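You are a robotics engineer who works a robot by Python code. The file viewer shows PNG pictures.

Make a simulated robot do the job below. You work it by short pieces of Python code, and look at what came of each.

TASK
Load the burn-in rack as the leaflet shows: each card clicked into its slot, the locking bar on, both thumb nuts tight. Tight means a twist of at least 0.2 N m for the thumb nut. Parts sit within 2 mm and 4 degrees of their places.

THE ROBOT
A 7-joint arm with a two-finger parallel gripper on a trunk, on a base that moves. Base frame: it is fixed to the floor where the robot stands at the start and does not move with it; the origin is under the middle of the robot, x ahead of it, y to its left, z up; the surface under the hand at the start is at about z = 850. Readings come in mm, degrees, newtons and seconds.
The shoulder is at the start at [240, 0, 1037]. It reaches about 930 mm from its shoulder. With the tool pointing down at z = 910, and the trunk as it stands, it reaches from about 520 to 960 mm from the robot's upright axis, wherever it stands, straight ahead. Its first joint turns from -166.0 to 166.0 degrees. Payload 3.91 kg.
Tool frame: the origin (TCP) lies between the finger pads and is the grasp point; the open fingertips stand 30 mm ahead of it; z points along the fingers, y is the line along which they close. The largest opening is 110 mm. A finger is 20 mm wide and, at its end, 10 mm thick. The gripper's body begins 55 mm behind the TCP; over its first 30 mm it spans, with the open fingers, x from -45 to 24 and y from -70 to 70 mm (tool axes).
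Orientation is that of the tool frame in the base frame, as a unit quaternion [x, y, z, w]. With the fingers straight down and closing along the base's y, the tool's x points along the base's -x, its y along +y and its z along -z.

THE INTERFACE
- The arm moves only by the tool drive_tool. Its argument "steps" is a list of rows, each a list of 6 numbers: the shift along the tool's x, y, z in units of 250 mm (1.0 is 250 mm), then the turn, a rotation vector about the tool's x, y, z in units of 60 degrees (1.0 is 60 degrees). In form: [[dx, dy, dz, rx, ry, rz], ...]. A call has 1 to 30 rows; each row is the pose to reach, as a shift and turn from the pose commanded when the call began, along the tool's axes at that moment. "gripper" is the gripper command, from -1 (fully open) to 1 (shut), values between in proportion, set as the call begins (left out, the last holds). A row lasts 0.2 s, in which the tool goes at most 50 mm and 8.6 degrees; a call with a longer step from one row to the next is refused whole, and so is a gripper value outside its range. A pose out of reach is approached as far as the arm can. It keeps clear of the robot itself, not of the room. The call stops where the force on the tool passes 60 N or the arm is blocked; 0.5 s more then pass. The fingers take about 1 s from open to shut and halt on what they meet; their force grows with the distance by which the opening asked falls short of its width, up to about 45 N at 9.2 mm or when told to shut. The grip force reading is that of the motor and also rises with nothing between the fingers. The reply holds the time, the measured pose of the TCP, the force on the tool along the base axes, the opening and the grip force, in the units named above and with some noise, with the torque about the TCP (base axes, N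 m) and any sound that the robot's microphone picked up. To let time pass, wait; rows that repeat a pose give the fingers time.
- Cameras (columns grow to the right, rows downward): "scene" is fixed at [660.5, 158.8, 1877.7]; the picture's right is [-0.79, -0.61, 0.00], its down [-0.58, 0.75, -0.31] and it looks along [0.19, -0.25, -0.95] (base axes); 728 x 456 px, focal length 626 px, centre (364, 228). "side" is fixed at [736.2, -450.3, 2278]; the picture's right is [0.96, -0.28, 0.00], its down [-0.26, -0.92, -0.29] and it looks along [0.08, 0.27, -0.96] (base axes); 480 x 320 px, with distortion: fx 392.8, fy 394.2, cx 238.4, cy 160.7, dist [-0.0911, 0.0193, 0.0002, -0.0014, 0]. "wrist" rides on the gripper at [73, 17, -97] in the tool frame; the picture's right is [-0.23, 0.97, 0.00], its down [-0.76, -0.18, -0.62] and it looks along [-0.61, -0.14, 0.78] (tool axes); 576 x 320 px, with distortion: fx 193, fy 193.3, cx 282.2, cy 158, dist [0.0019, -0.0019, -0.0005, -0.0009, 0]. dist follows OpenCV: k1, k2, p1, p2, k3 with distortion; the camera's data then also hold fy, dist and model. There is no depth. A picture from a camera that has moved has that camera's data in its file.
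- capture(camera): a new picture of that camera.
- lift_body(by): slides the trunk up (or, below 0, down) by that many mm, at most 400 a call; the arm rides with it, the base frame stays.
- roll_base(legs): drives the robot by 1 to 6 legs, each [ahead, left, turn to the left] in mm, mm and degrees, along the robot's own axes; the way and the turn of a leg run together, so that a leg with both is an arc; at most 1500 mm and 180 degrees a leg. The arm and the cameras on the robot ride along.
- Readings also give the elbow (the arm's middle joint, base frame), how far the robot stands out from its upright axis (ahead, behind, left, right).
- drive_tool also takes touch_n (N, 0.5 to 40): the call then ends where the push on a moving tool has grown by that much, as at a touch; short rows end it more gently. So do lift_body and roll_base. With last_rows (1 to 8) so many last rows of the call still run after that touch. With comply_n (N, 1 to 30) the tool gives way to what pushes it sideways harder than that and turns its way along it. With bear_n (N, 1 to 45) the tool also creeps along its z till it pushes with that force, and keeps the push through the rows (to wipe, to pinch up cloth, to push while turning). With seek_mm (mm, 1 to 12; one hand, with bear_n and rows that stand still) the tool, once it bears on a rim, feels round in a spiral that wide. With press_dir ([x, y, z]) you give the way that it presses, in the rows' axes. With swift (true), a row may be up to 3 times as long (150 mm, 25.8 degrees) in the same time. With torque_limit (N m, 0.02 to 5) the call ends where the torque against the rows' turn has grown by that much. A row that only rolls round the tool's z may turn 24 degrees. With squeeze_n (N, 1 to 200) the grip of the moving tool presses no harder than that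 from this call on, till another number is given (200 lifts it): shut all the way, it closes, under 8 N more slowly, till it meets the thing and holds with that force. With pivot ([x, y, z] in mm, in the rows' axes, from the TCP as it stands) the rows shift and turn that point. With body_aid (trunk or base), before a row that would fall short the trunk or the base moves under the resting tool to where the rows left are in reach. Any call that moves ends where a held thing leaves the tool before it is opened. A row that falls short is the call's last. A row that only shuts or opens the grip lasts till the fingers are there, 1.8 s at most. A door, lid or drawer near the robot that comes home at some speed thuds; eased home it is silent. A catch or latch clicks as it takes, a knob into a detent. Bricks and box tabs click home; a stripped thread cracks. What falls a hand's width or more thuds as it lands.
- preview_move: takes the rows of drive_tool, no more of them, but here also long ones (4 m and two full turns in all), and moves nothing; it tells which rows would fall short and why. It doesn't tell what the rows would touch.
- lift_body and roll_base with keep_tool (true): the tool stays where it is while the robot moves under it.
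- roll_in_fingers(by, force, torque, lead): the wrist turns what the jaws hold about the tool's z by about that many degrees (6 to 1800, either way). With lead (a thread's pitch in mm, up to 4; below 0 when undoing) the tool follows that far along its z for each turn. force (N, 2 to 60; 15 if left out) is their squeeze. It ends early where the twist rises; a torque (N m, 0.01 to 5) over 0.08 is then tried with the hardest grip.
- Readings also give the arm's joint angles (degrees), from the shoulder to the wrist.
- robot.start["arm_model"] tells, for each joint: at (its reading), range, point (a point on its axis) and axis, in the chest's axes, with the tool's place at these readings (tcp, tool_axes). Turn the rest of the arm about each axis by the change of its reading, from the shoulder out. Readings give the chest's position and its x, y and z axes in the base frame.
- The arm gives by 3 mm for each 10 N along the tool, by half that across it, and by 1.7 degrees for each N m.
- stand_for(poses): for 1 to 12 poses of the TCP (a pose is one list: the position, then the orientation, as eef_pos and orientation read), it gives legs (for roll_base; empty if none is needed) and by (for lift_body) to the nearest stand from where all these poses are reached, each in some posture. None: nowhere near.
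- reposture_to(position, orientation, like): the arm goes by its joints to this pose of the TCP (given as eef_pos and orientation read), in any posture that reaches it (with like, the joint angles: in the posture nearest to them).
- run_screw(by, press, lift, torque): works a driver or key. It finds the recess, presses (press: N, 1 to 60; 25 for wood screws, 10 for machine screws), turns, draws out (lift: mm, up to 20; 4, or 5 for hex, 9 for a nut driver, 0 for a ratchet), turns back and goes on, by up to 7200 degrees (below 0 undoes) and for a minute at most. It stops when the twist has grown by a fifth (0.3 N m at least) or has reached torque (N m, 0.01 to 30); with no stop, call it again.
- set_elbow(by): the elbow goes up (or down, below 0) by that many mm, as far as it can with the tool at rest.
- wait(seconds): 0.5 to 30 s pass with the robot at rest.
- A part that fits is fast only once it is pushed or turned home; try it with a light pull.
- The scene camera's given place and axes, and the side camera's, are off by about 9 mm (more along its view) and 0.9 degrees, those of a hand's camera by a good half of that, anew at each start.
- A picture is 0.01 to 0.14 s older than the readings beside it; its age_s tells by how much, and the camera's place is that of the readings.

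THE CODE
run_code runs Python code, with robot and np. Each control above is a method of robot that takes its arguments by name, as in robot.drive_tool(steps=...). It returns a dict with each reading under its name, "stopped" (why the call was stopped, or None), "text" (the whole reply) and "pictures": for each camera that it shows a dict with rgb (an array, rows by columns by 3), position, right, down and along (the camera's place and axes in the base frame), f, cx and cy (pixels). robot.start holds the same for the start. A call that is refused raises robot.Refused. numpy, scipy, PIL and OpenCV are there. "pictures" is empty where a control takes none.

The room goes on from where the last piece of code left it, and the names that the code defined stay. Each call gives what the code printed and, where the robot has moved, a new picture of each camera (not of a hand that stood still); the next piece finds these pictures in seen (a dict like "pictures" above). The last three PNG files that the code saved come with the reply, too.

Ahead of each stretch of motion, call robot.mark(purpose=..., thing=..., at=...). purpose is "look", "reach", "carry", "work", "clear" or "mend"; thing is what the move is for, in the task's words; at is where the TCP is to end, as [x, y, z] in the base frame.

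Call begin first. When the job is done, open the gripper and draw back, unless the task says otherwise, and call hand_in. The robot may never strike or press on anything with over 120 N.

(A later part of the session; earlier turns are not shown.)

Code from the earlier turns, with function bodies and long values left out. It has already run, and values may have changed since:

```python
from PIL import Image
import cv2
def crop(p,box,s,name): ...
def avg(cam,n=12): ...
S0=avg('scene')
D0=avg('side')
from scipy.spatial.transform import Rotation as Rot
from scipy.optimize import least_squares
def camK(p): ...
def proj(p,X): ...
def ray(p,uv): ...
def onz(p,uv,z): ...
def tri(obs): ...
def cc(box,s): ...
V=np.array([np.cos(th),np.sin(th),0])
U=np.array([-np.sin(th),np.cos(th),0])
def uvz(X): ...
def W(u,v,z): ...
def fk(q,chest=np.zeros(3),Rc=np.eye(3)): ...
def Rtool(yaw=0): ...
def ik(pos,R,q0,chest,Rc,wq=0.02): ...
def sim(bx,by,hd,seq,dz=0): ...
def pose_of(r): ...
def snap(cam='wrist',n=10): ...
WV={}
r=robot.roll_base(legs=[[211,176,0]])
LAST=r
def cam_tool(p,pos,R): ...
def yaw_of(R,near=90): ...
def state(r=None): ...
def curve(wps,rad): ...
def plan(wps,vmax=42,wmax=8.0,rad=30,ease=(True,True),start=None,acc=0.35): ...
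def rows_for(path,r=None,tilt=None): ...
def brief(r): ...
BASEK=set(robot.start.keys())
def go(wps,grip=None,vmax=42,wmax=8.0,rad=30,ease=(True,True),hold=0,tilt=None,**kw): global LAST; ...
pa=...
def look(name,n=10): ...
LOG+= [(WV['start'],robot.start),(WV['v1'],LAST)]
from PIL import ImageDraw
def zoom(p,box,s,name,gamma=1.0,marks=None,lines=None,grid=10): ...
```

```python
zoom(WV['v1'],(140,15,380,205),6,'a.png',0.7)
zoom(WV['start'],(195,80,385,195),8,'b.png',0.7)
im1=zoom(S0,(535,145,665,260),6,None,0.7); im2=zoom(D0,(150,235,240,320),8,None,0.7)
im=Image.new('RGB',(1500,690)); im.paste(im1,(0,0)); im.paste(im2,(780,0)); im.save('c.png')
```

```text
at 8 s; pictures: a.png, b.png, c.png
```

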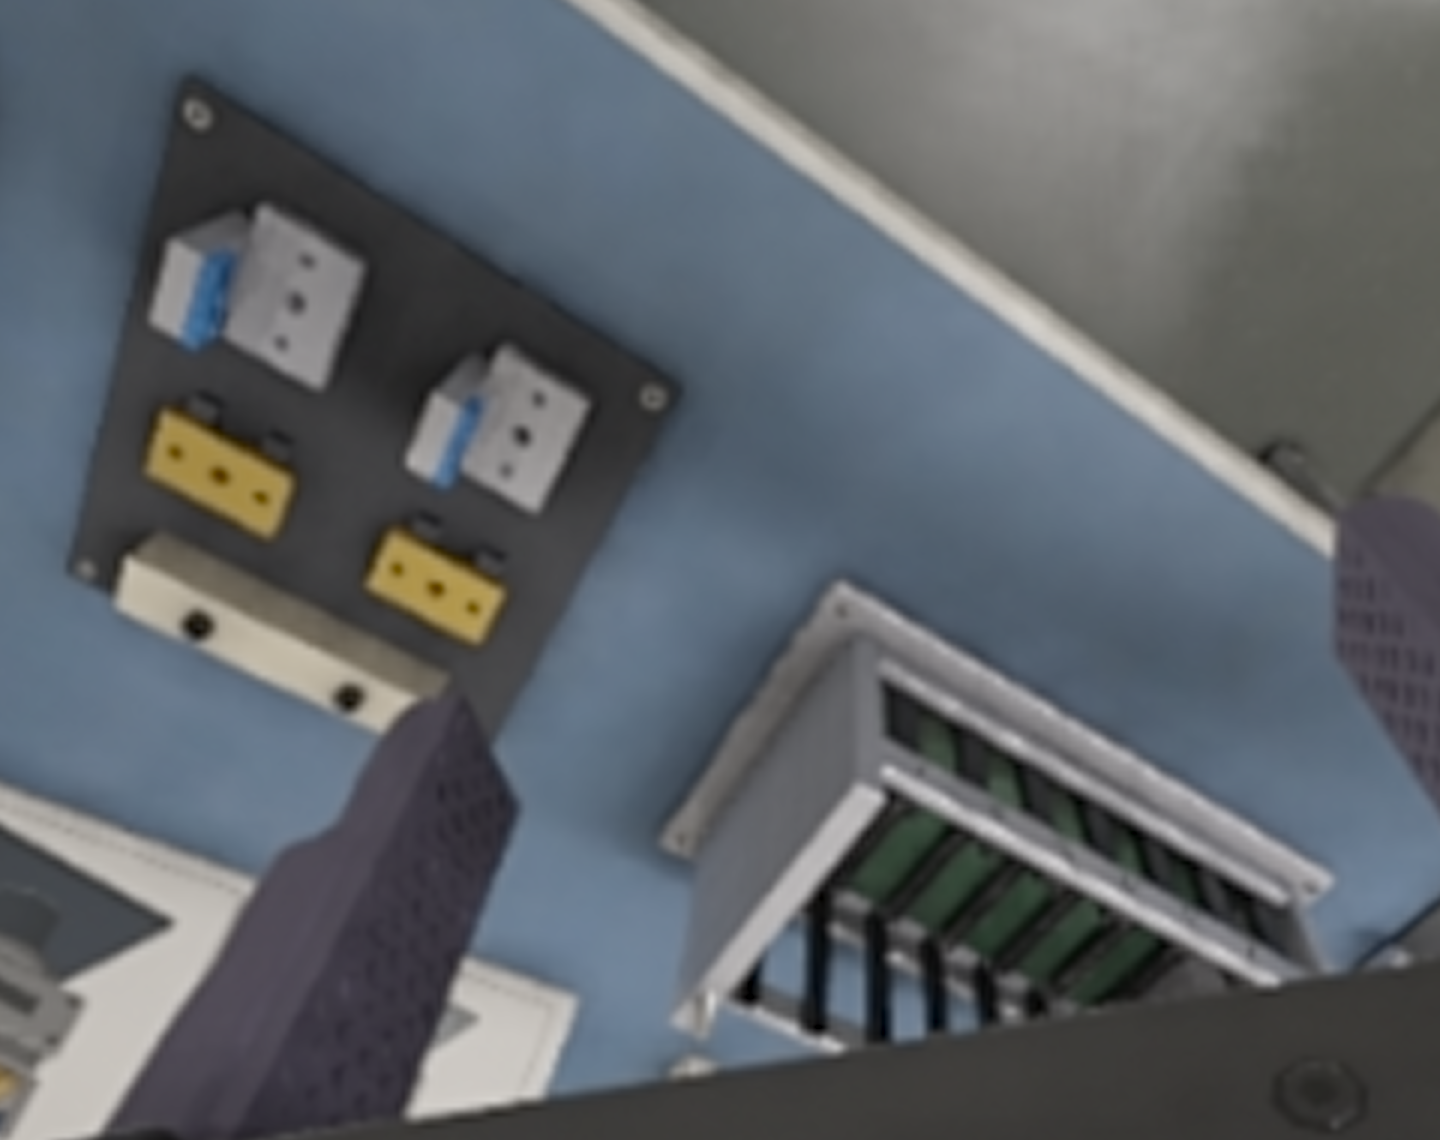

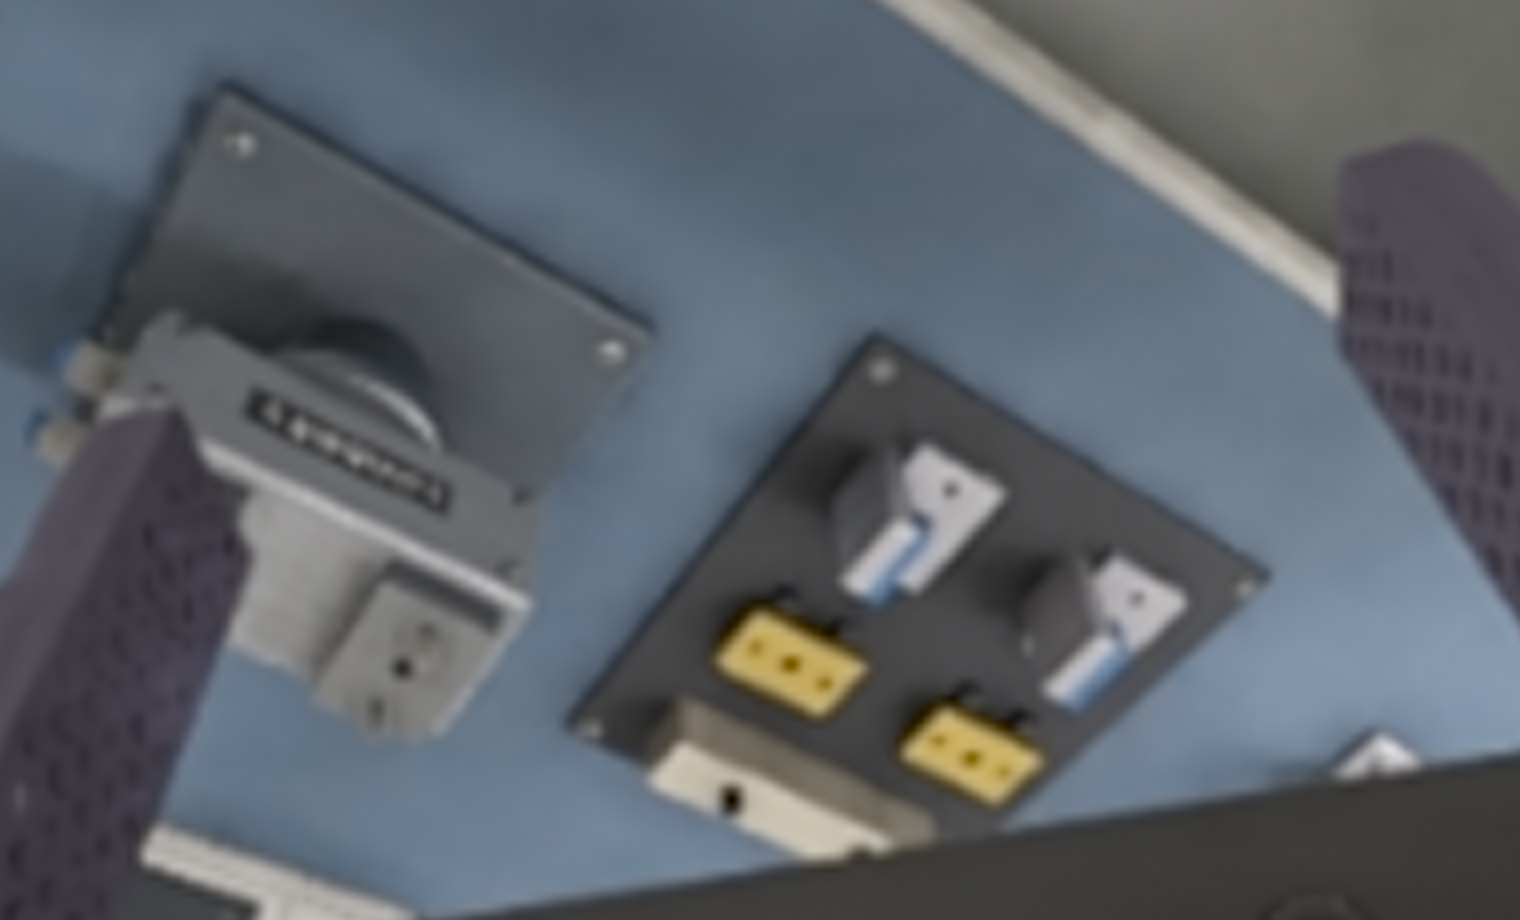

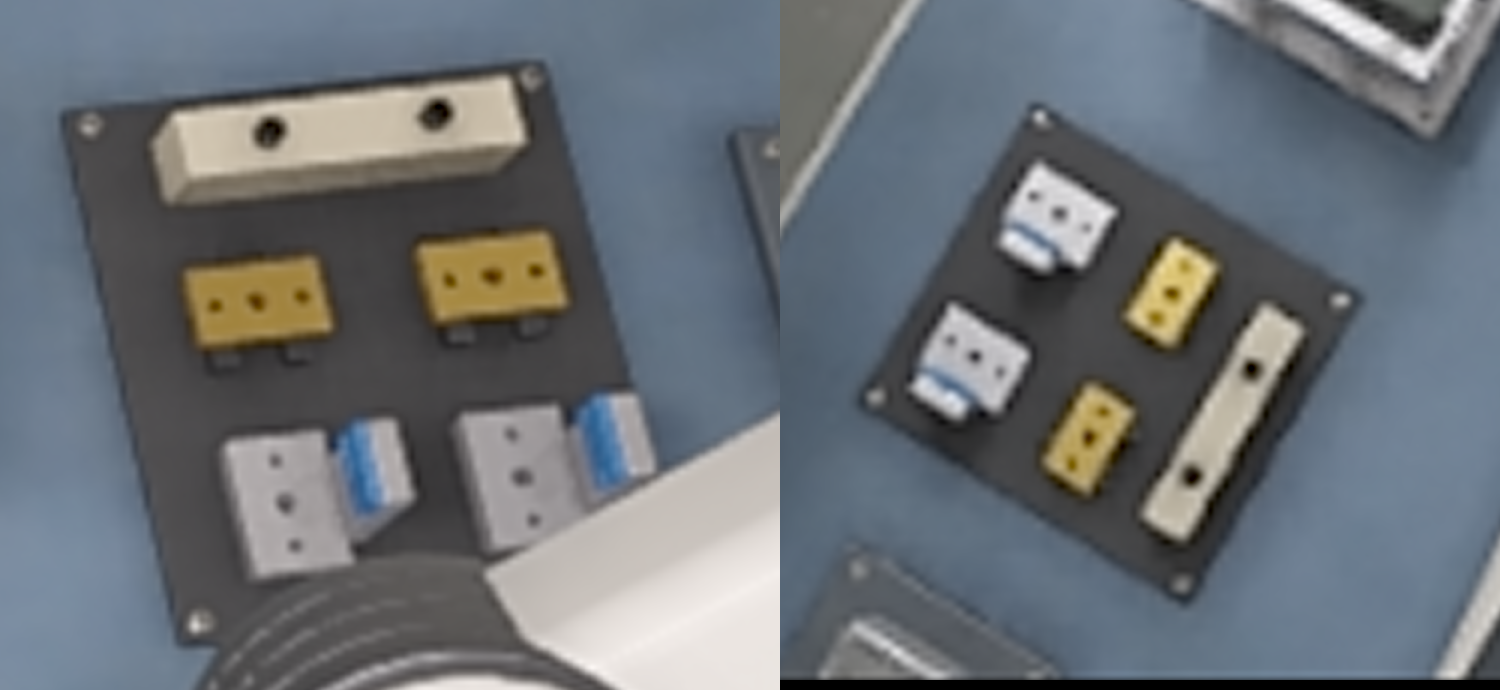

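```python
WV['scene']=S0; WV['side']=D0
OBS=[]
def add(view,box,s,dd,dx=0,sig=0.35):
    f=cc(box,s)
    for k,(x,y) in dd.items(): OBS.append((view,k,np.array(f(x-dx,y)),sig))
add('v1',(140,15),6,dict(tFR=(197,112),tFL=(652,396),tBR=(86,568),brR=(220,474),brL=(436,589),beR=(198,625),beL=(348,696),grR=(296,301),grL=(522,435),grRf=(307,260),grLf=(539,399),rsFR=(840,609),rsFL=(1309,886),rsBR=(683,840),RFo=(853,779),RFi=(886,798),RBo=(672,1018)))
add('start',(195,80),8,dict(tFR=(881,369),tFL=(1244,587),tBR=(591,728),brR=(790,663),brL=(971,758),beR=(731,799),grRf=(951,489),grLf=(1137,599)))
add('scene',(535,145),6,dict(tBL=(90,124),tBR=(531,76),tFL=(198,622),beL=(269,131),beR=(436,114),brL=(257,301),brR=(491,276),grL=(285,502),grR=(522,476),grLf=(295,545),grRf=(533,520)))
add('side',(150,235),8,dict(tFL=(1041,117),tFR=(875,397),tBL=(1339,299),tBR=(1181,583),beL=(1251,369),beR=(1191,474),brL=(1172,293),brR=(1089,438),grL=(1060,213),grR=(975,356),grLf=(1034,196),grRf=(950,341),rsBR=(1423,114)),dx=780)
add('side',(195,110),9,dict(nutL=(541,123),nutR=(364,371),barL=(665,96),barR=(428,502),ssFR=(491,526),ssBR=(726,656),rsFR=(60,1102)))
add('scene',(365,140),9,dict(rsFL=(172,1015),rsBL=(97,434),rsFR=(1360,882),LFo=(235,850),LFi=(288,845),LBo=(151,243),LBi=(206,237),RFi=(1393,718),RFo=(1447,712),RBi=(1270,123),RBo=(1323,118)))
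add('v2',(175,0),7,dict(RBi=(88,52),RFi=(1030,93),LBi=(338,1225),LBo=(343,1260),LFi=(882,1240),LFo=(879,1270),studL=(410,1297),ptFR=(1029,1182)))
add('v3',(235,0),5,dict(LFo=(358,763),LFi=(395,748),LBo=(90,283),RFi=(1443,315),RFo=(1508,287),rsBL=(101,205),studL=(158,395)))
add('v3',(55,30),7,dict(ssBR=(1042,115),ssFR=(1386,614),barR=(1468,724),nutR=(1444,928),c7BR=(828,303),c7BL=(707,380),c7FR=(1276,850),c6BR=(686,400),c6BL=(573,478),c5BR=(548,494),c5BL=(440,570),c4BR=(428,581),c4BL=(328,643),c3BR=(310,658),c3BL=(226,720),c2BR=(198,742),c2BL=(123,797),c1BR=(105,801),c1BL=(34,854),c1FL=(555,1190),c1FR=(622,1156),c2FL=(640,1146),c2FR=(708,1113),ptFR=(1596,880),
  h5BL=(572,752),h5BR=(610,722),h5FR=(775,863),h5FL=(730,889),h1BL=(243,1068),h1FL=(397,1165),h1FR=(438,1143),h4BL=(553,897),h4BR=(588,868),h4FL=(700,1005),h4FR=(740,985)))
add('scene',(210,150),8,dict(nutL=(349,1078),nutR=(984,1058),barL=(167,902),barR=(1142,795),ssFR=(1094,710),ssBR=(1042,228),ptFR=(1168,1130),
 c1BL=(84,175),c1BR=(194,167),c1FL=(107,646),c1FR=(220,637),c2BL=(219,163),c2BR=(325,156),c2FL=(240,636),c2FR=(356,626),c3BL=(362,149),c3BR=(468,141),c4BL=(498,134),c4BR=(606,125),c5BL=(627,121),c5BR=(735,110),c6BL=(772,106),c6BR=(878,98),c7BL=(903,93),c7BR=(1008,85),c7FR=(1059,545),
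 h5BL=(663,217),h5BR=(712,213),h5FR=(721,345),h5FL=(671,349),h1BL=(110,347),h1FL=(116,485),h1FR=(167,482),h4BL=(536,302),h4BR=(585,298),h4FL=(543,436),h4FR=(593,432)))
def corr(p,x):
    K,d,R,c=camK(p); q=dict(p); R2=Rot.from_rotvec(np.radians(x[3:6])).as_matrix()@R
    q['position']=c+R.T@x[:3]; q['right'],q['down'],q['along']=R2; return q
CAL={'wrist':np.zeros(6),'scene':np.zeros(6),'side':np.zeros(6)}
def ctype(v): return 'scene' if v.startswith('scene') else 'side' if v.startswith('side') else 'wrist'
def CV(v): return corr(WV[v],CAL[ctype(v)])
def bundle():
    names=sorted({o[1] for o in OBS}); names=[n for n in names if len({o[0] for o in OBS if o[1]==n})>1]
    ob=[o for o in OBS if o[1] in names]; idx={n:i for i,n in enumerate(names)}
    X0=np.array([tri([(CV(o[0]),o[2]) for o in ob if o[1]==n])[0] for n in names])
    views=sorted({o[0] for o in ob}); G={v:[o for o in ob if o[0]==v] for v in views}
    off={'wrist':0,'scene':6,'side':12}
    def f(x):
        X=x[18:].reshape(-1,3); res=[]
        for v in views:
            k=off[ctype(v)]; cam=corr(WV[v],x[k:k+6])
            res.append(((proj(cam,X[[idx[o[1]] for o in G[v]]])-np.array([o[2] for o in G[v]]))/np.array([[o[3]] for o in G[v]])).ravel())
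        res.append(x[:18]/np.r_[[4]*3,[.4]*3,[7,7,12],[.7]*3,[7,7,12],[.7]*3])
        return np.concatenate(res)
    s=least_squares(f,np.r_[CAL['wrist'],CAL['scene'],CAL['side'],X0.ravel()],loss='soft_l1')
    for k,o in off.items(): CAL[k]=s.x[o:o+6]
    cov=np.linalg.inv(s.jac.T@s.jac); print('cal',CAL,'sd',np.sqrt(np.diag(cov))[:6])
    X=s.x[18:].reshape(-1,3); i=0
    for v in views:
        n=len(G[v])*2; e=s.fun[i:i+n].reshape(-1,2)*np.array([[o[3]] for o in G[v]]); i+=n
        print(v,'rms %.2f'%np.sqrt((e**2).mean()),[(o[1],ee.round(1).tolist()) for o,ee in zip(G[v],e) if np.abs(ee).max()>0.7])
    return {n:X[idx[n]] for n in names}
PT=bundle()
for n,X in PT.items(): print(n,uvz(X).round(1),end='; ')
```

```text
cal {'wrist': array([-4.28,  0.12,  0.1 , -0.18,  0.22,  0.08]), 'scene': array([-5.15, -1.46, -9.06, -0.01, -0.57,  0.01]), 'side': array([-0.6 ,  0.19,  7.24,  0.12,  0.25, -0.42])} sd [0.95 2.63 2.97 0.21 0.16 0.09]
scene rms 0.21 [('c2FR', [-0.4, -0.8]), ('h5BR', [-0.3, -1.0])]
side rms 0.12 []
start rms 0.12 []
v1 rms 0.18 []
v2 rms 0.20 []
v3 rms 0.13 []
LBi [490.6 753.5 948.7]; LBo [499.7 753.6 949.3]; LFi [491.7 637.7 947.5]; LFo [501.1 637.8 947.4]; RBi [294.7 752.  949.7]; RBo [283.9 753.5 946. ]; RFi [294.7 637.3 948.8]; RFo [284.2 637.  947.4]; barL [767.9 645.9 866.4]; barR [561.9 644.8 865.4]; beL [145.4 745.2 872. ]; beR [ 95.4 744.7 872.4]; brL [156.1 697.7 860. ]; brR [ 85.6 697.1 859.6]; c1BL [762.1 777.2 943.9]; c1BR [739.9 777.4 943.7]; c1FL [762.9 676.8 943.6]; c1FR [741.1 676.8 943.4]; c2BL [734.5 776.4 945. ]; c2BR [713.3 776.5 944.5]; c2FL [737.2 676.6 942.1]; c2FR [714.6 676.8 943. ]; c3BL [705.6 776.9 944.2]; c3BR [684.3 777.1 943. ]; c4BL [677.9 777.3 944.1]; c4BR [655.8 776.5 943.4]; c5BL [651.5 776.7 944.4]; c5BR [629.2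 776.8 942.2]; c6BL [621.8 776.5 944.7]; c6BR [600.  776.5 942.9]; c7BL [594.9 776.9 943.3]; c7BR [573.2 776.2 942.7]; c7FR [574.6 676.  942.9]; grL [160.5 636.9 855. ]; grLf [160.7 623.7 855.4]; grR [ 90.2 636.2 855.2]; grRf [ 90.1 623.2 855.4]; h1BL [756.  733.3 959.8]; h1FL [756.4 704.1 960. ]; h1FR [746.6 703.8 958.4]; h4BL [671.6 732.6 960.6]; h4BR [662.3 733.4 959.9]; h4FL [672.6 704.7 959. ]; h4FR [662.9 704.5 958.8]; h5BL [645.4 748.8 960. ]; h5BR [635.6 749.5 960.2]; h5FL [646.1 720.  959.9]; h5FR [636.3 720.  959.2]; nutL [733.3 604.7 861.3]; nutR [601.2 593.2 860.4]; ptFR [564.9 577.3 844.2]; rsBL [507.7 757.  850. ]; rsBR [276.4 754.7 850.4]; rsFL [508.3 637.5 847.4]; rsFR [276.8 635.8 849. ]; ssBR [568.2 782.8 850.7]; ssFR [569.6 670.2 848.1]; studL [495.8 735.7 964. ]; tBL [189.3 762.3 850.7]; tBR [ 52.2 762.1 848.5]; tFL [190.3 606.9 846.8]; tFR [ 53.1 605.6 849.7];
at 8 s; pictures: none, as the robot has not moved
```

```python
def he_est():
    T=[];Rs=[]
    for p,rr in LOG:
        t,Rm=cam_tool(p,*pose_of(rr)); T.append(t); Rs.append(Rm)
    return np.mean(T,0),Rot.from_matrix(np.array(Rs)).mean().as_matrix(),np.std(T,0)
HE=he_est(); print(HE)
def toolcam(p=None):
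    q=dict(p or WV['v3']); q['position']=HE[0]; q['right'],q['down'],q['along']=HE[1]; return corr(q,CAL['wrist'])
def onplane(p,uv,ax,val):
    c_,v=ray(p,uv); return c_+v*(val-c_[ax])/v[ax]
tc=toolcam(); f=cc((235,0),5)
for q in [(637,503),(637,607),(700,490),(787,572),(835,574)]: print(q,'y=55',onplane(tc,f(*q),1,55),'x=10',onplane(tc,f(*q),0,10))
robot.mark(purpose='reach',thing='red card',at=list(W(667.3,718.8,1015)))
go([(667.3,718.8,1018,180)],grip=18,hold=1); look('v4')
zoom(WV['v4'],(150,0,450,200),5,'a.png',0.7)
```

```text
(array([ 73.47,  18.08, -98.03]), array([[-0.23,  0.97,  0.  ],
       [-0.76, -0.18, -0.62],
       [-0.61, -0.14,  0.78]]), array([0.89, 0.36, 0.5 ]))
(637, 503) y=55 [11.92 55.   31.12] x=10 [10.   56.27 35.1 ]
(637, 607) y=55 [-3.78 55.   30.11] x=10 [10.   47.74  7.49]
(700, 490) y=55 [22.38 55.    9.36] x=10 [10.   64.8  34.95]
(787, 572) y=55 [ 22.99  55.   -12.91] x=10 [10.   65.4   8.64]
(835, 574) y=55 [ 26.89  55.   -21.25] x=10 [10.   69.64  6.09]
t 10.0 uvz,yaw [ 668.78  719.02 1020.4   180.06] lean(u,v) [-0.04 -0.11] F(uvz) [ 0.21 -0.21 -0.4 ] T [-0.04 -0.03 -0.02] w 18.2 gf 0.1 stop None
   q [-17.8, 109.6, 85.0, 77.9, 71.5, 98.7, -16.7] elbow [ 738.  372. 1161.] {"joints allow a turn about the tool's z of": [190.0, -160.0]}
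at 10 s; pictures: scene, wrist, side, a.png
```

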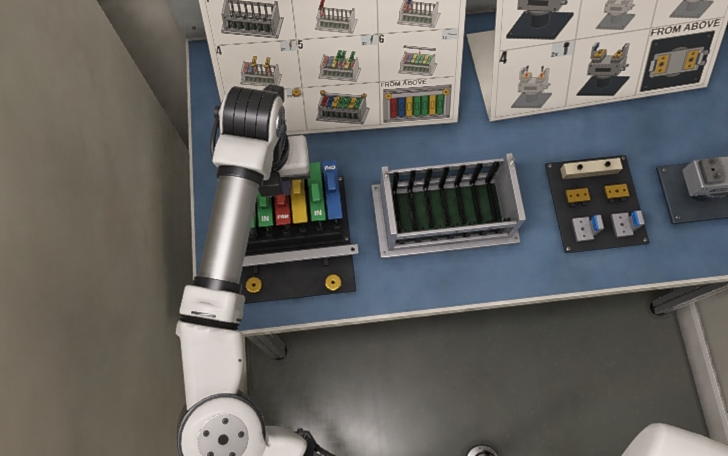

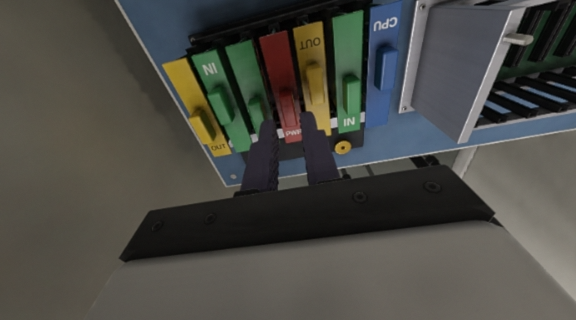

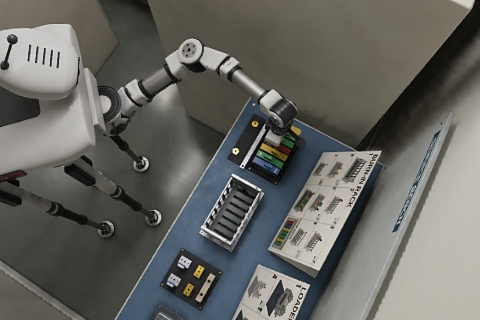

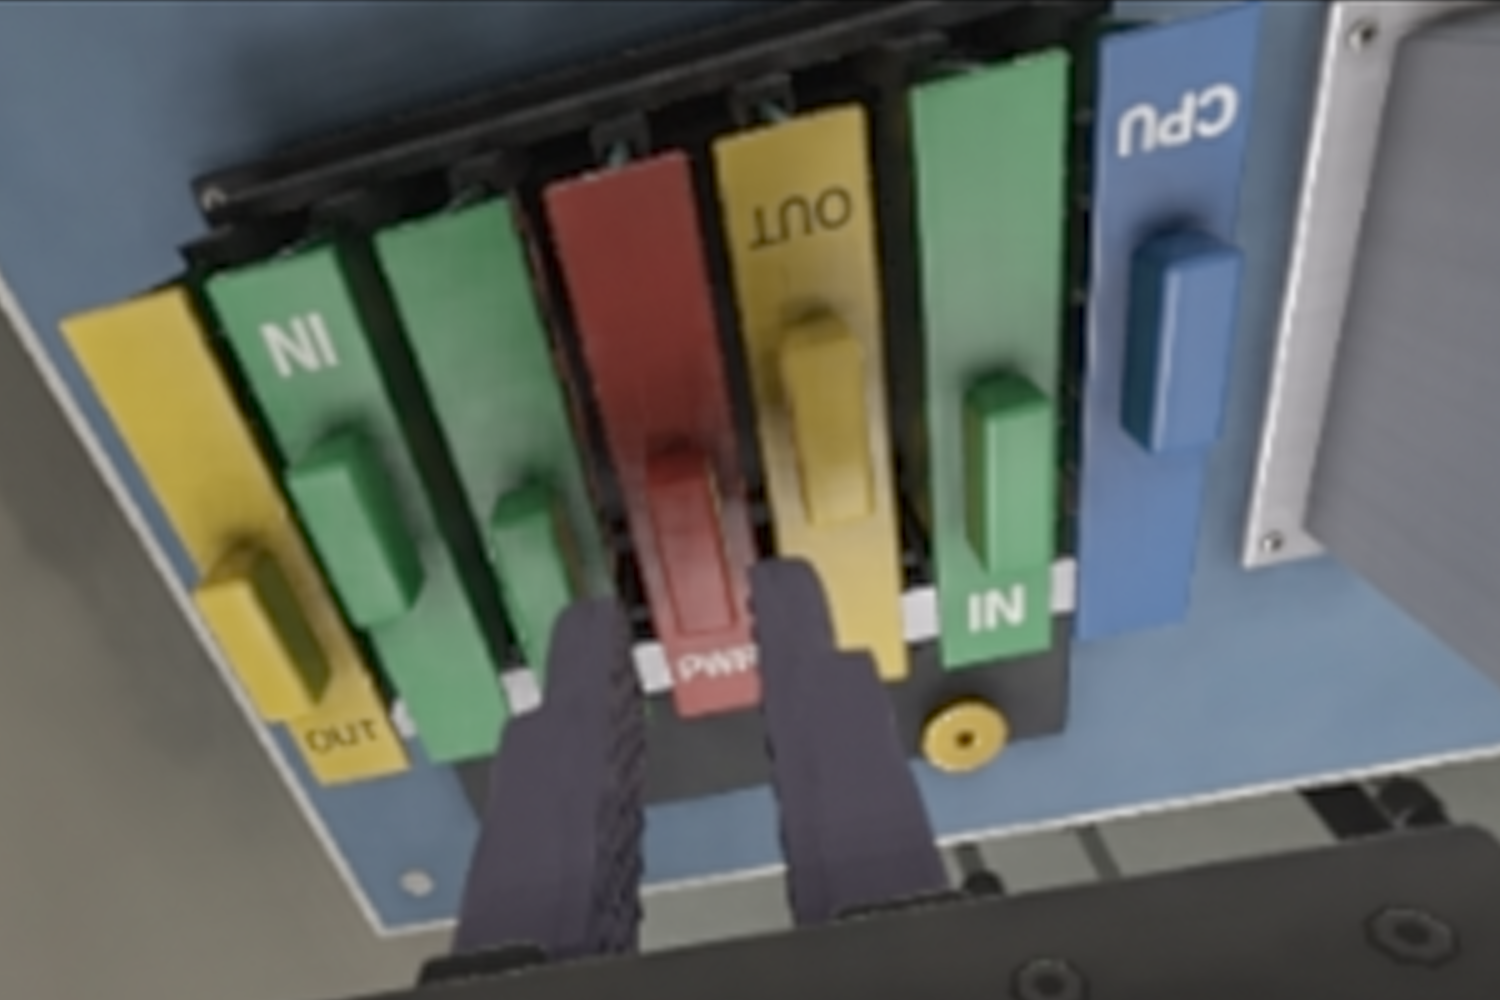

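```python
def tile(ims,name,cols=2):
    w=max(i.width for i in ims);h=max(i.height for i in ims);rows=(len(ims)+cols-1)//cols
    o=Image.new('RGB',(w*cols,h*rows))
    for k,i in enumerate(ims): o.paste(i,((k%cols)*w,(k//cols)*h))
    o.save(name)
tile([zoom(WV['v2'],(180,120,240,180),12,None,0.6),zoom(WV['v2'],(350,88,410,148),12,None,0.6),zoom(WV['v1'],(180,120,240,180),12,None,0.6),zoom(WV['v3'],(350,88,410,148),12,None,0.6)],'a.png')
zoom(WV['v4'],(240,80,340,170),14,'b.png',0.55)
print(cam_tool(WV['v4'],*pose_of(LAST))[0])
```

```text
[ 72.19  17.99 -97.72]
at 10 s; pictures: a.png, b.png
```

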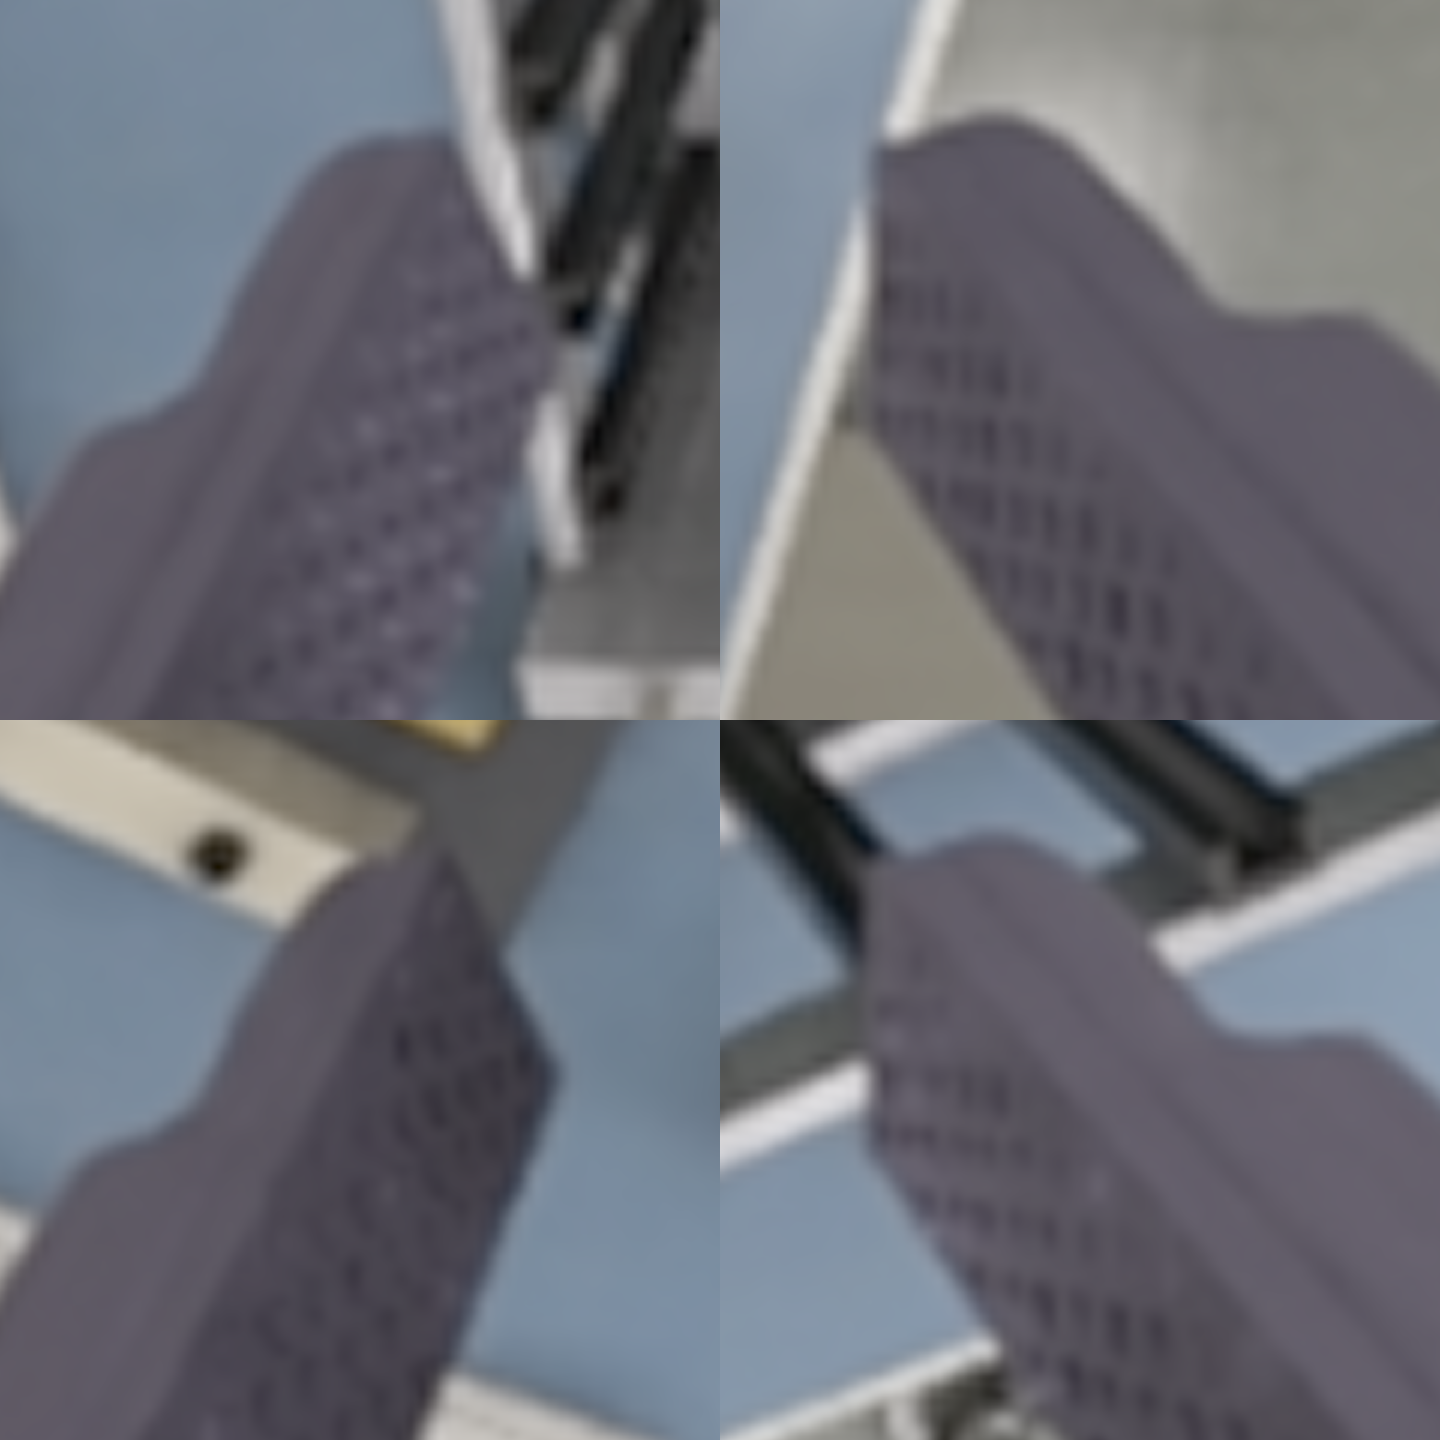

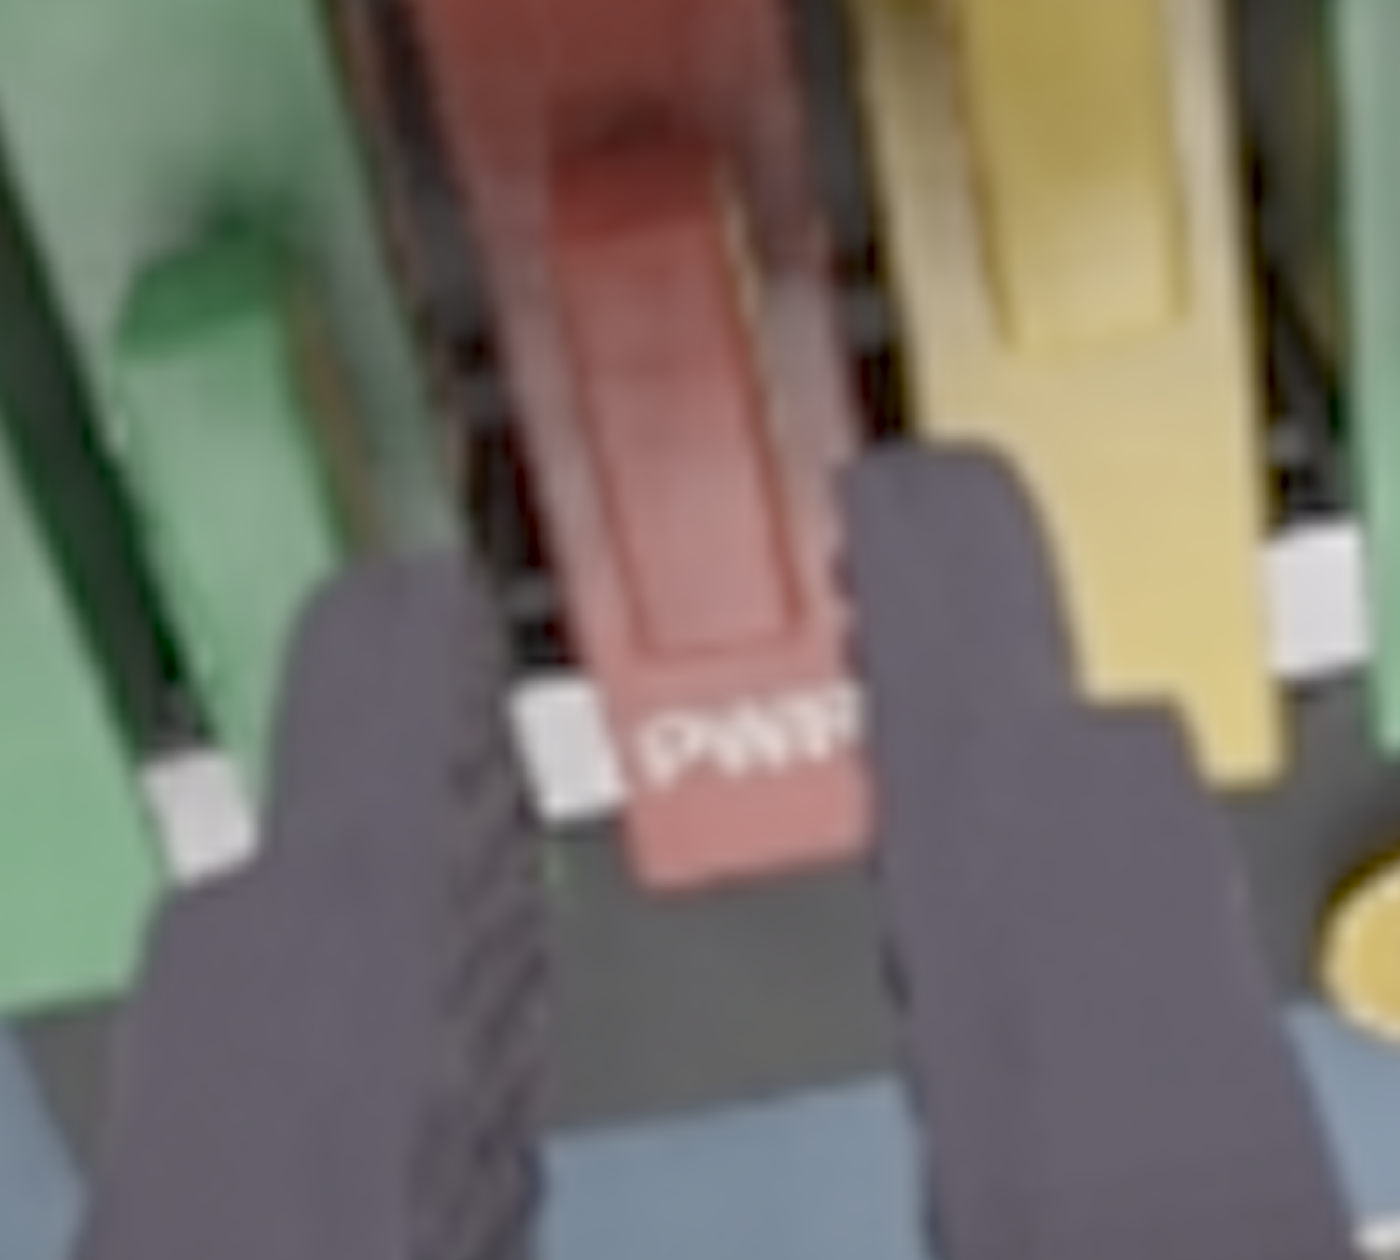

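```python
add('v4',(150,0),5,dict(c1BL=(59,321),c1BR=(183,286),c1FL=(320,787),c1FR=(410,770),c2BL=(207,280),c2BR=(332,244),c2FL=(431,764),c3BL=(375,232),c3BR=(507,196),c4BL=(546,187),c4BR=(686,150),c4FL=(679,718),c5BL=(714,141),c5BR=(861,101),c5FR=(907,680),c6BL=(912,88),c6BR=(1068,47),c6FL=(946,668),c6FR=(1048,648),c7BL=(1103,38),c7FL=(1079,641),c7FR=(1186,622),rsBL=(1364,35),rsFL=(1272,543),nutR=(964,739)))
add('v4',(240,80),14,dict(h4BL=(556,243),h4BR=(708,215),h4FL=(645,655),h4FR=(797,632)))
add('scene',(210,150),8,dict(c4FL=(529,602),c5FR=(780,576),c6FL=(813,571),c6FR=(926,563),c7FL=(946,554)))
FING=[(1,-1,110.1,cc((180,120),12)(445,131)),(-1,-1,110.1,cc((180,120),12)(562,355)),(1,1,110.1,cc((350,88),12)(152,148)),(-1,1,110.1,cc((350,88),12)(150,425)),(1,1,18.2,cc((240,80),14)(838,457)),(1,-1,18.2,cc((240,80),14)(458,546))]
HE=he_est()
tc=toolcam()
def ff(x): return np.concatenate([proj(tc,[x[0]+sx*x[3],x[1]+sy*(w/2+x[4]),x[2]])[0]-uv for sx,sy,w,uv in FING])
s=least_squares(ff,[0,0,30,8,0]); print('fingers by present cal',s.x,s.fun)
PT=bundle(); tc=toolcam(); s=least_squares(ff,[0,0,30,8,0]); print('fingers by new cal',s.x,s.fun)
print(HE[0],tc['position'])
for n,X in PT.items():
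    if n[0] in 'LRh' or n[:2] in('c4','rs'): print(n,uvz(X).round(1),end='; ')
```

```text
fingers by present cal [-0.16  0.65 37.2   9.61  1.53] [ 0.16 -0.06  0.07  0.24  0.18 -0.57 -0.2  -0.23 -0.05  0.61 -0.17  0.07]
cal {'wrist': array([-3.19,  0.79,  0.21, -0.46,  0.41, -0.12]), 'scene': array([-3.66, -0.88, -9.55, -0.05, -0.52, -0.22]), 'side': array([-0.72,  0.32,  6.45,  0.15,  0.23, -0.64])} sd [0.83 2.56 2.98 0.16 0.1  0.05]
scene rms 0.23 [('c1BL', [0.0, 0.7]), ('c2FR', [-0.4, -0.8]), ('h5BR', [-0.3, -1.0]), ('c7FL', [0.8, -0.2])]
side rms 0.13 []
start rms 0.23 []
v1 rms 0.22 []
v2 rms 0.22 []
v3 rms 0.23 [('h4BL', [-0.1, -1.0])]
v4 rms 0.14 []
fingers by new cal [-0.3   1.29 37.24  9.59  1.54] [ 0.26  0.28  0.21  0.55  0.06 -0.92 -0.14 -0.54 -0.13  0.57 -0.23  0.17]
[ 73.22  18.07 -97.97] [ 73.21  14.79 -98.3 ]
LBi [489.4 753.4 948.4]; LBo [498.8 753.5 949. ]; LFi [491.2 637.7 947.2]; LFo [500.6 637.8 947.1]; RBi [293.9 750.8 950.6]; RBo [282.7 752.7 945.4]; RFi [294.3 636.3 948.8]; RFo [283.8 635.9 947.5]; c4BL [676.7 778.  944.4]; c4BR [654.7 777.5 943.2]; c4FL [678.7 677.2 942.6]; h1BL [755.2 734.4 959.4]; h1FL [755.7 705.3 959.5]; h1FR [745.9 704.9 957.9]; h4BL [671.  734.  959.2]; h4BR [661.7 734.  959.5]; h4FL [672.  705.6 958.5]; h4FR [661.9 705.3 958.8]; h5BL [644.3 749.4 960. ]; h5BR [634.6 750.1 960.3]; h5FL [645.2 720.6 959.8]; h5FR [635.4 720.6 959.1]; rsBL [506.6 757.  850.7]; rsBR [275.4 754.2 848.6]; rsFL [507.7 636.7 848.3]; rsFR [276.2 635.  848.2];
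at 10 s; pictures: none, as the robot has not moved
```

```python
PV={}
def CV(v):
    q=corr(WV[v],CAL[ctype(v)])
    return corr(q,PV[v]) if v in PV else q
def bundle(sp=0.3,sr=0.05):
    names=sorted({o[1] for o in OBS}); names=[n for n in names if len({o[0] for o in OBS if o[1]==n})>1]
    ob=[o for o in OBS if o[1] in names]; idx={n:i for i,n in enumerate(names)}
    X0=np.array([tri([(CV(o[0]),o[2]) for o in ob if o[1]==n])[0] for n in names])
    views=sorted({o[0] for o in ob}); G={v:[o for o in ob if o[0]==v] for v in views}
    wv=[v for v in views if ctype(v)=='wrist']; nb=23+6*len(wv)
    off={'wrist':0,'scene':6,'side':12}
    t0=dict(WV['v3']); t0['position']=HE[0]; t0['right'],t0['down'],t0['along']=HE[1]
    def f(x):
        X=x[nb:].reshape(-1,3); res=[]
        for v in views:
            k=off[ctype(v)]; cam=corr(WV[v],x[k:k+6])
            if v in wv: j=23+6*wv.index(v); cam=corr(cam,x[j:j+6])
            res.append(((proj(cam,X[[idx[o[1]] for o in G[v]]])-np.array([o[2] for o in G[v]]))/np.array([[o[3]] for o in G[v]])).ravel())
        tc=corr(t0,x[:6]); y=x[18:23]
        res.append(np.concatenate([proj(tc,[y[0]+sx*y[3],y[1]+sy*(w/2+y[4]),y[2]])[0]-uv for sx,sy,w,uv in FING])/0.35)
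        res.append((y[:3]-[0,0,30])/0.35)
        res.append(x[:18]/np.r_[[5]*3,[.5]*3,[7,7,12],[.7]*3,[7,7,12],[.7]*3])
        res.append(x[23:nb]/np.tile([sp]*3+[sr]*3,len(wv)))
        return np.concatenate(res)
    s=least_squares(f,np.r_[CAL['wrist'],CAL['scene'],CAL['side'],0,0,30,9.6,1.5,np.zeros(6*len(wv)),X0.ravel()],loss='soft_l1')
    for k,o in off.items(): CAL[k]=s.x[o:o+6]
    for j,v in enumerate(wv): PV[v]=s.x[23+6*j:29+6*j]
    cov=np.linalg.inv(s.jac.T@s.jac); print('cost',s.cost,'cal',CAL,'sd',np.sqrt(np.diag(cov))[:6],'fing',s.x[18:23]); print(PV)
    X=s.x[nb:].reshape(-1,3); i=0
    for v in views:
        n=len(G[v])*2; e=s.fun[i:i+n].reshape(-1,2)*np.array([[o[3]] for o in G[v]]); i+=n
        print(v,'rms %.2f'%np.sqrt((e**2).mean()),[(o[1],ee.round(1).tolist()) for o,ee in zip(G[v],e) if np.abs(ee).max()>0.7],end=' | ')
    print(s.fun[i:i+12]*0.35)
    return {n:X[idx[n]] for n in names}
PT=bundle(0.01,0.002); PT=bundle(0.5,0.1)
for n,X in PT.items(): print(n,uvz(X).round(1),end='; ')
```

```text
cost 60.0525049453143 cal {'wrist': array([-4.07,  4.85, -5.57, -0.35,  0.31, -0.11]), 'scene': array([ -4.66,  -3.69, -17.06,  -0.03,  -0.56,  -0.17]), 'side': array([-0.67, -0.12, -1.31,  0.07,  0.22, -0.6 ])} sd [0.64 0.56 0.84 0.13 0.09 0.05] fing [ 0.04  0.71 30.03  9.67  1.56]
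{'start': array([ 0., -0., -0., -0., -0.,  0.]), 'v1': array([ 0.,  0.,  0.,  0., -0.,  0.]), 'v2': array([ 0., -0., -0., -0., -0.,  0.]), 'v3': array([-0., -0., -0., -0.,  0., -0.]), 'v4': array([ 0.,  0.,  0.,  0., -0.,  0.])}
scene rms 0.23 [('c1BL', [0.0, 0.8]), ('c2FR', [-0.4, -0.8]), ('h5BR', [-0.3, -1.0]), ('c7FL', [0.8, -0.2])] | side rms 0.13 [] | start rms 0.21 [] | v1 rms 0.24 [('RFo', [0.8, 0.3])] | v2 rms 0.18 [] | v3 rms 0.24 [('c2BR', [-0.1, -0.7]), ('h4BL', [-0.1, -1.1])] | v4 rms 0.14 [] | [ 0.1   0.13  0.13  0.55  0.08 -0.99 -0.18 -0.44 -0.13  0.46 -0.31  0.05]
cost 47.150549097496445 cal {'wrist': array([-5.11,  4.45, -5.04, -0.15,  0.11,  0.13]), 'scene': array([ -1.89,  -4.74, -15.43,   0.04,  -0.36,   0.07]), 'side': array([-0.04, -0.43,  1.96,  0.06,  0.24, -0.33])} sd [0.57 0.63 0.85 0.18 0.14 0.11] fing [-0.07  0.07 30.03  9.56  1.41]
{'start': array([-0.03,  0.05, -0.05,  0.02,  0.  ,  0.02]), 'v1': array([ 0.24,  0.25, -0.12,  0.06, -0.09, -0.07]), 'v2': array([-0.19, -0.13,  0.05, -0.04, -0.  ,  0.02]), 'v3': array([ 0.24, -0.42, -0.1 , -0.01,  0.1 , -0.03]), 'v4': array([-0.09,  0.29,  0.38, -0.03, -0.01,  0.02])}
scene rms 0.23 [('c1BL', [0.1, 0.7]), ('c2FR', [-0.4, -0.8]), ('h5BR', [-0.3, -1.0]), ('c7FL', [0.8, -0.2])] | side rms 0.12 [] | start rms 0.08 [] | v1 rms 0.15 [] | v2 rms 0.13 [] | v3 rms 0.21 [('c2FR', [0.7, 0.0]), ('h4BL', [-0.1, -1.0])] | v4 rms 0.13 [] | [ 0.08 -0.11 -0.05  0.17  0.26 -0.44 -0.18 -0.15 -0.13  0.68 -0.03  0.06]
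LBi [491.1 754.1 954.9]; LBo [500.2 754.  955.7]; LFi [492.1 638.2 954. ]; LFo [501.5 638.2 953.8]; RBi [295.  753.4 954.8]; RBo [285.  753.8 953.4]; RFi [295.  637.9 955.2]; RFo [285.  637.7 954.2]; barL [768.7 646.  873. ]; barR [562.5 645.1 871.9]; beL [146.6 746.1 878.3]; beR [ 96.5 745.8 878.3]; brL [157.2 698.6 866.1]; brR [ 86.6 698.2 865.4]; c1BL [762.8 777.3 950.6]; c1BR [740.2 777.5 950.6]; c1FL [763.7 677.  950.3]; c1FR [741.8 676.9 950.1]; c2BL [735.6 777.2 951.1]; c2BR [714.  777.3 950.5]; c2FL [737.4 676.7 949.1]; c2FR [715.2 677.1 949.7]; c3BL [706.6 777.4 950.3]; c3BR [684.9 777.4 949.5]; c4BL [678.5 777.5 950.9]; c4BR [656.5 777.  949.7]; c4FL [679.9 676.6 949.6]; c5BL [652.2 777.3 950.7]; c5BR [630.  777.2 948.6]; c5FR [630.6 675.8 950.3]; c6BL [622.8 777.1 950.6]; c6BR [600.5 776.9 949.5]; c6FL [622.7 676.5 949.6]; c6FR [601.3 675.8 948.4]; c7BL [595.7 777.  949.8]; c7BR [573.8 776.6 949.2]; c7FL [595.8 676.9 949.7]; c7FR [574.8 676.7 949.9]; grL [161.5 637.7 861.4]; grLf [161.6 624.6 861.5]; grR [ 91.1 637.2 861.1]; grRf [ 90.9 624.2 861. ]; h1BL [756.7 733.6 966.4]; h1FL [757.  704.4 966.6]; h1FR [747.2 704.1 965. ]; h4BL [672.5 733.6 966. ]; h4BR [663.3 733.6 966.2]; h4FL [673.3 705.1 965.3]; h4FR [663.2 704.9 965.6]; h5BL [645.9 749.2 966.6]; h5BR [636.2 749.9 966.8]; h5FL [646.6 720.3 966.5]; h5FR [636.8 720.3 965.8]; nutL [734.  604.9 867.9]; nutR [601.9 593.5 866.8]; ptFR [565.4 577.5 850.5]; rsBL [508.3 757.1 857.3]; rsBR [277.7 755.4 857.2]; rsFL [509.1 637.  856.4]; rsFR [277.9 636.3 856.1]; ssBR [569.1 783.2 856.8]; ssFR [570.3 670.5 854.5]; studL [496.3 736.2 970.4]; tBL [190.4 763.2 856.7]; tBR [ 53.3 763.4 854.3]; tFL [191.2 607.7 853. ]; tFR [ 53.8 606.7 855.1];
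at 10 s; pictures: none, as the robot has not moved
```

```python
def campose(p=None):
    p=p or robot.capture(camera='wrist')['pictures']['wrist']
    K,d,Rc,c=camK(p); R=Rot.from_matrix(Rc.T@HE[1]); return c-R.apply(HE[0]),R
def as_r(p=None):
    pos,R=campose(p); return {'eef_pos':pos,'orientation':R.as_quat()}
def lean(R): zt=R.apply([0,0,1]); return np.degrees([zt@U,zt@V])
for k in('start','v1','v2','v3','v4'): print(k,state(as_r(WV[k])),lean(campose(WV[k])[1]),'|',state(WV[k]['r']),lean(pose_of(WV[k]['r'])[1]))
def brief(r):
    a=as_r(); s=state(a)
    print('t',r['t'],'CAM',s,'lean',lean(pose_of(a)[1]),'| read',state(r),'F',uvz(r['wrist_force']),'T',uvz(r['wrist_torque']),'w',r['gripper_width'],'gf',r['grasp_force'],'stop',r['stopped'])
    print('   q',r['joint angles'],'elbow',uvz(r['elbow']).round(),{k:v for k,v in r.items() if k not in BASEK and not k.startswith('joints allow')})
    LOG.append((robot.capture(camera='wrist')['pictures']['wrist'],r))
def go(wps,grip=None,vmax=42,wmax=8.0,rad=30,ease=(True,True),hold=0,tilt=None,**kw):
    global LAST
    a=as_r(); path=plan(wps,vmax,wmax,rad,ease,start=state(a)); rows=rows_for(path,a,tilt=tilt); rows+= [rows[-1]]*hold
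    assert len(rows)<=30,len(rows)
    if grip is not None: kw['gripper']=float(np.clip(1-2*grip/110,-1,1))
    LAST=robot.drive_tool(steps=rows,**kw); brief(LAST); return LAST
def look(name,n=10):
    p=snap('wrist',n); p['r']=LAST; WV[name]=p; return p
robot.mark(purpose='reach',thing='red card',at=list(W(668.1,719.3,982)))
go([(668.1,719.3,1005,180),(668.1,719.3,982,180)],grip=15,vmax=8,rad=5,touch_n=5); look('g1')
zoom(WV['g1'],(200,0,400,180),6,'a.png',0.7)
```

```text
start [ -51.8   520.29 1121.64   45.61] [-0.01  0.01] | [ -50.97  521.42 1121.7    45.71] [ 0.08 -0.08]
v1 [ 228.13  540.75 1122.29   45.69] [ 0.08 -0.09] | [ 228.7   540.98 1121.9    45.83] [ 0.08 -0.08]
v2 [ 365.48  664.79 1059.78  105.  ] [ 0.19 -0.08] | [ 365.7   664.78 1060.4   104.93] [ 0.14 -0.08]
v3 [ 493.65  703.54 1033.23  164.88] [-0.33 -0.18] | [ 493.19  704.81 1032.5   164.77] [-0.25 -0.05]
v4 [ 668.7   718.21 1019.96  180.14] [-0.07  0.04] | [ 668.78  719.02 1020.4   180.06] [-0.04 -0.11]
t 12.1 CAM [667.9  717.13 981.49 180.11] lean [-0.1  -0.07] | read [667.44 718.82 981.6  180.06] F [ 0.    0.28 -0.6 ] T [-0.02  0.01  0.02] w 15.3 gf 0.0 stop None
   q [-18.5, 106.9, 87.1, 80.9, 73.6, 95.4, -18.0] elbow [ 745.  366. 1142.] {}
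at 12 s; pictures: scene, wrist, side, a.png
```

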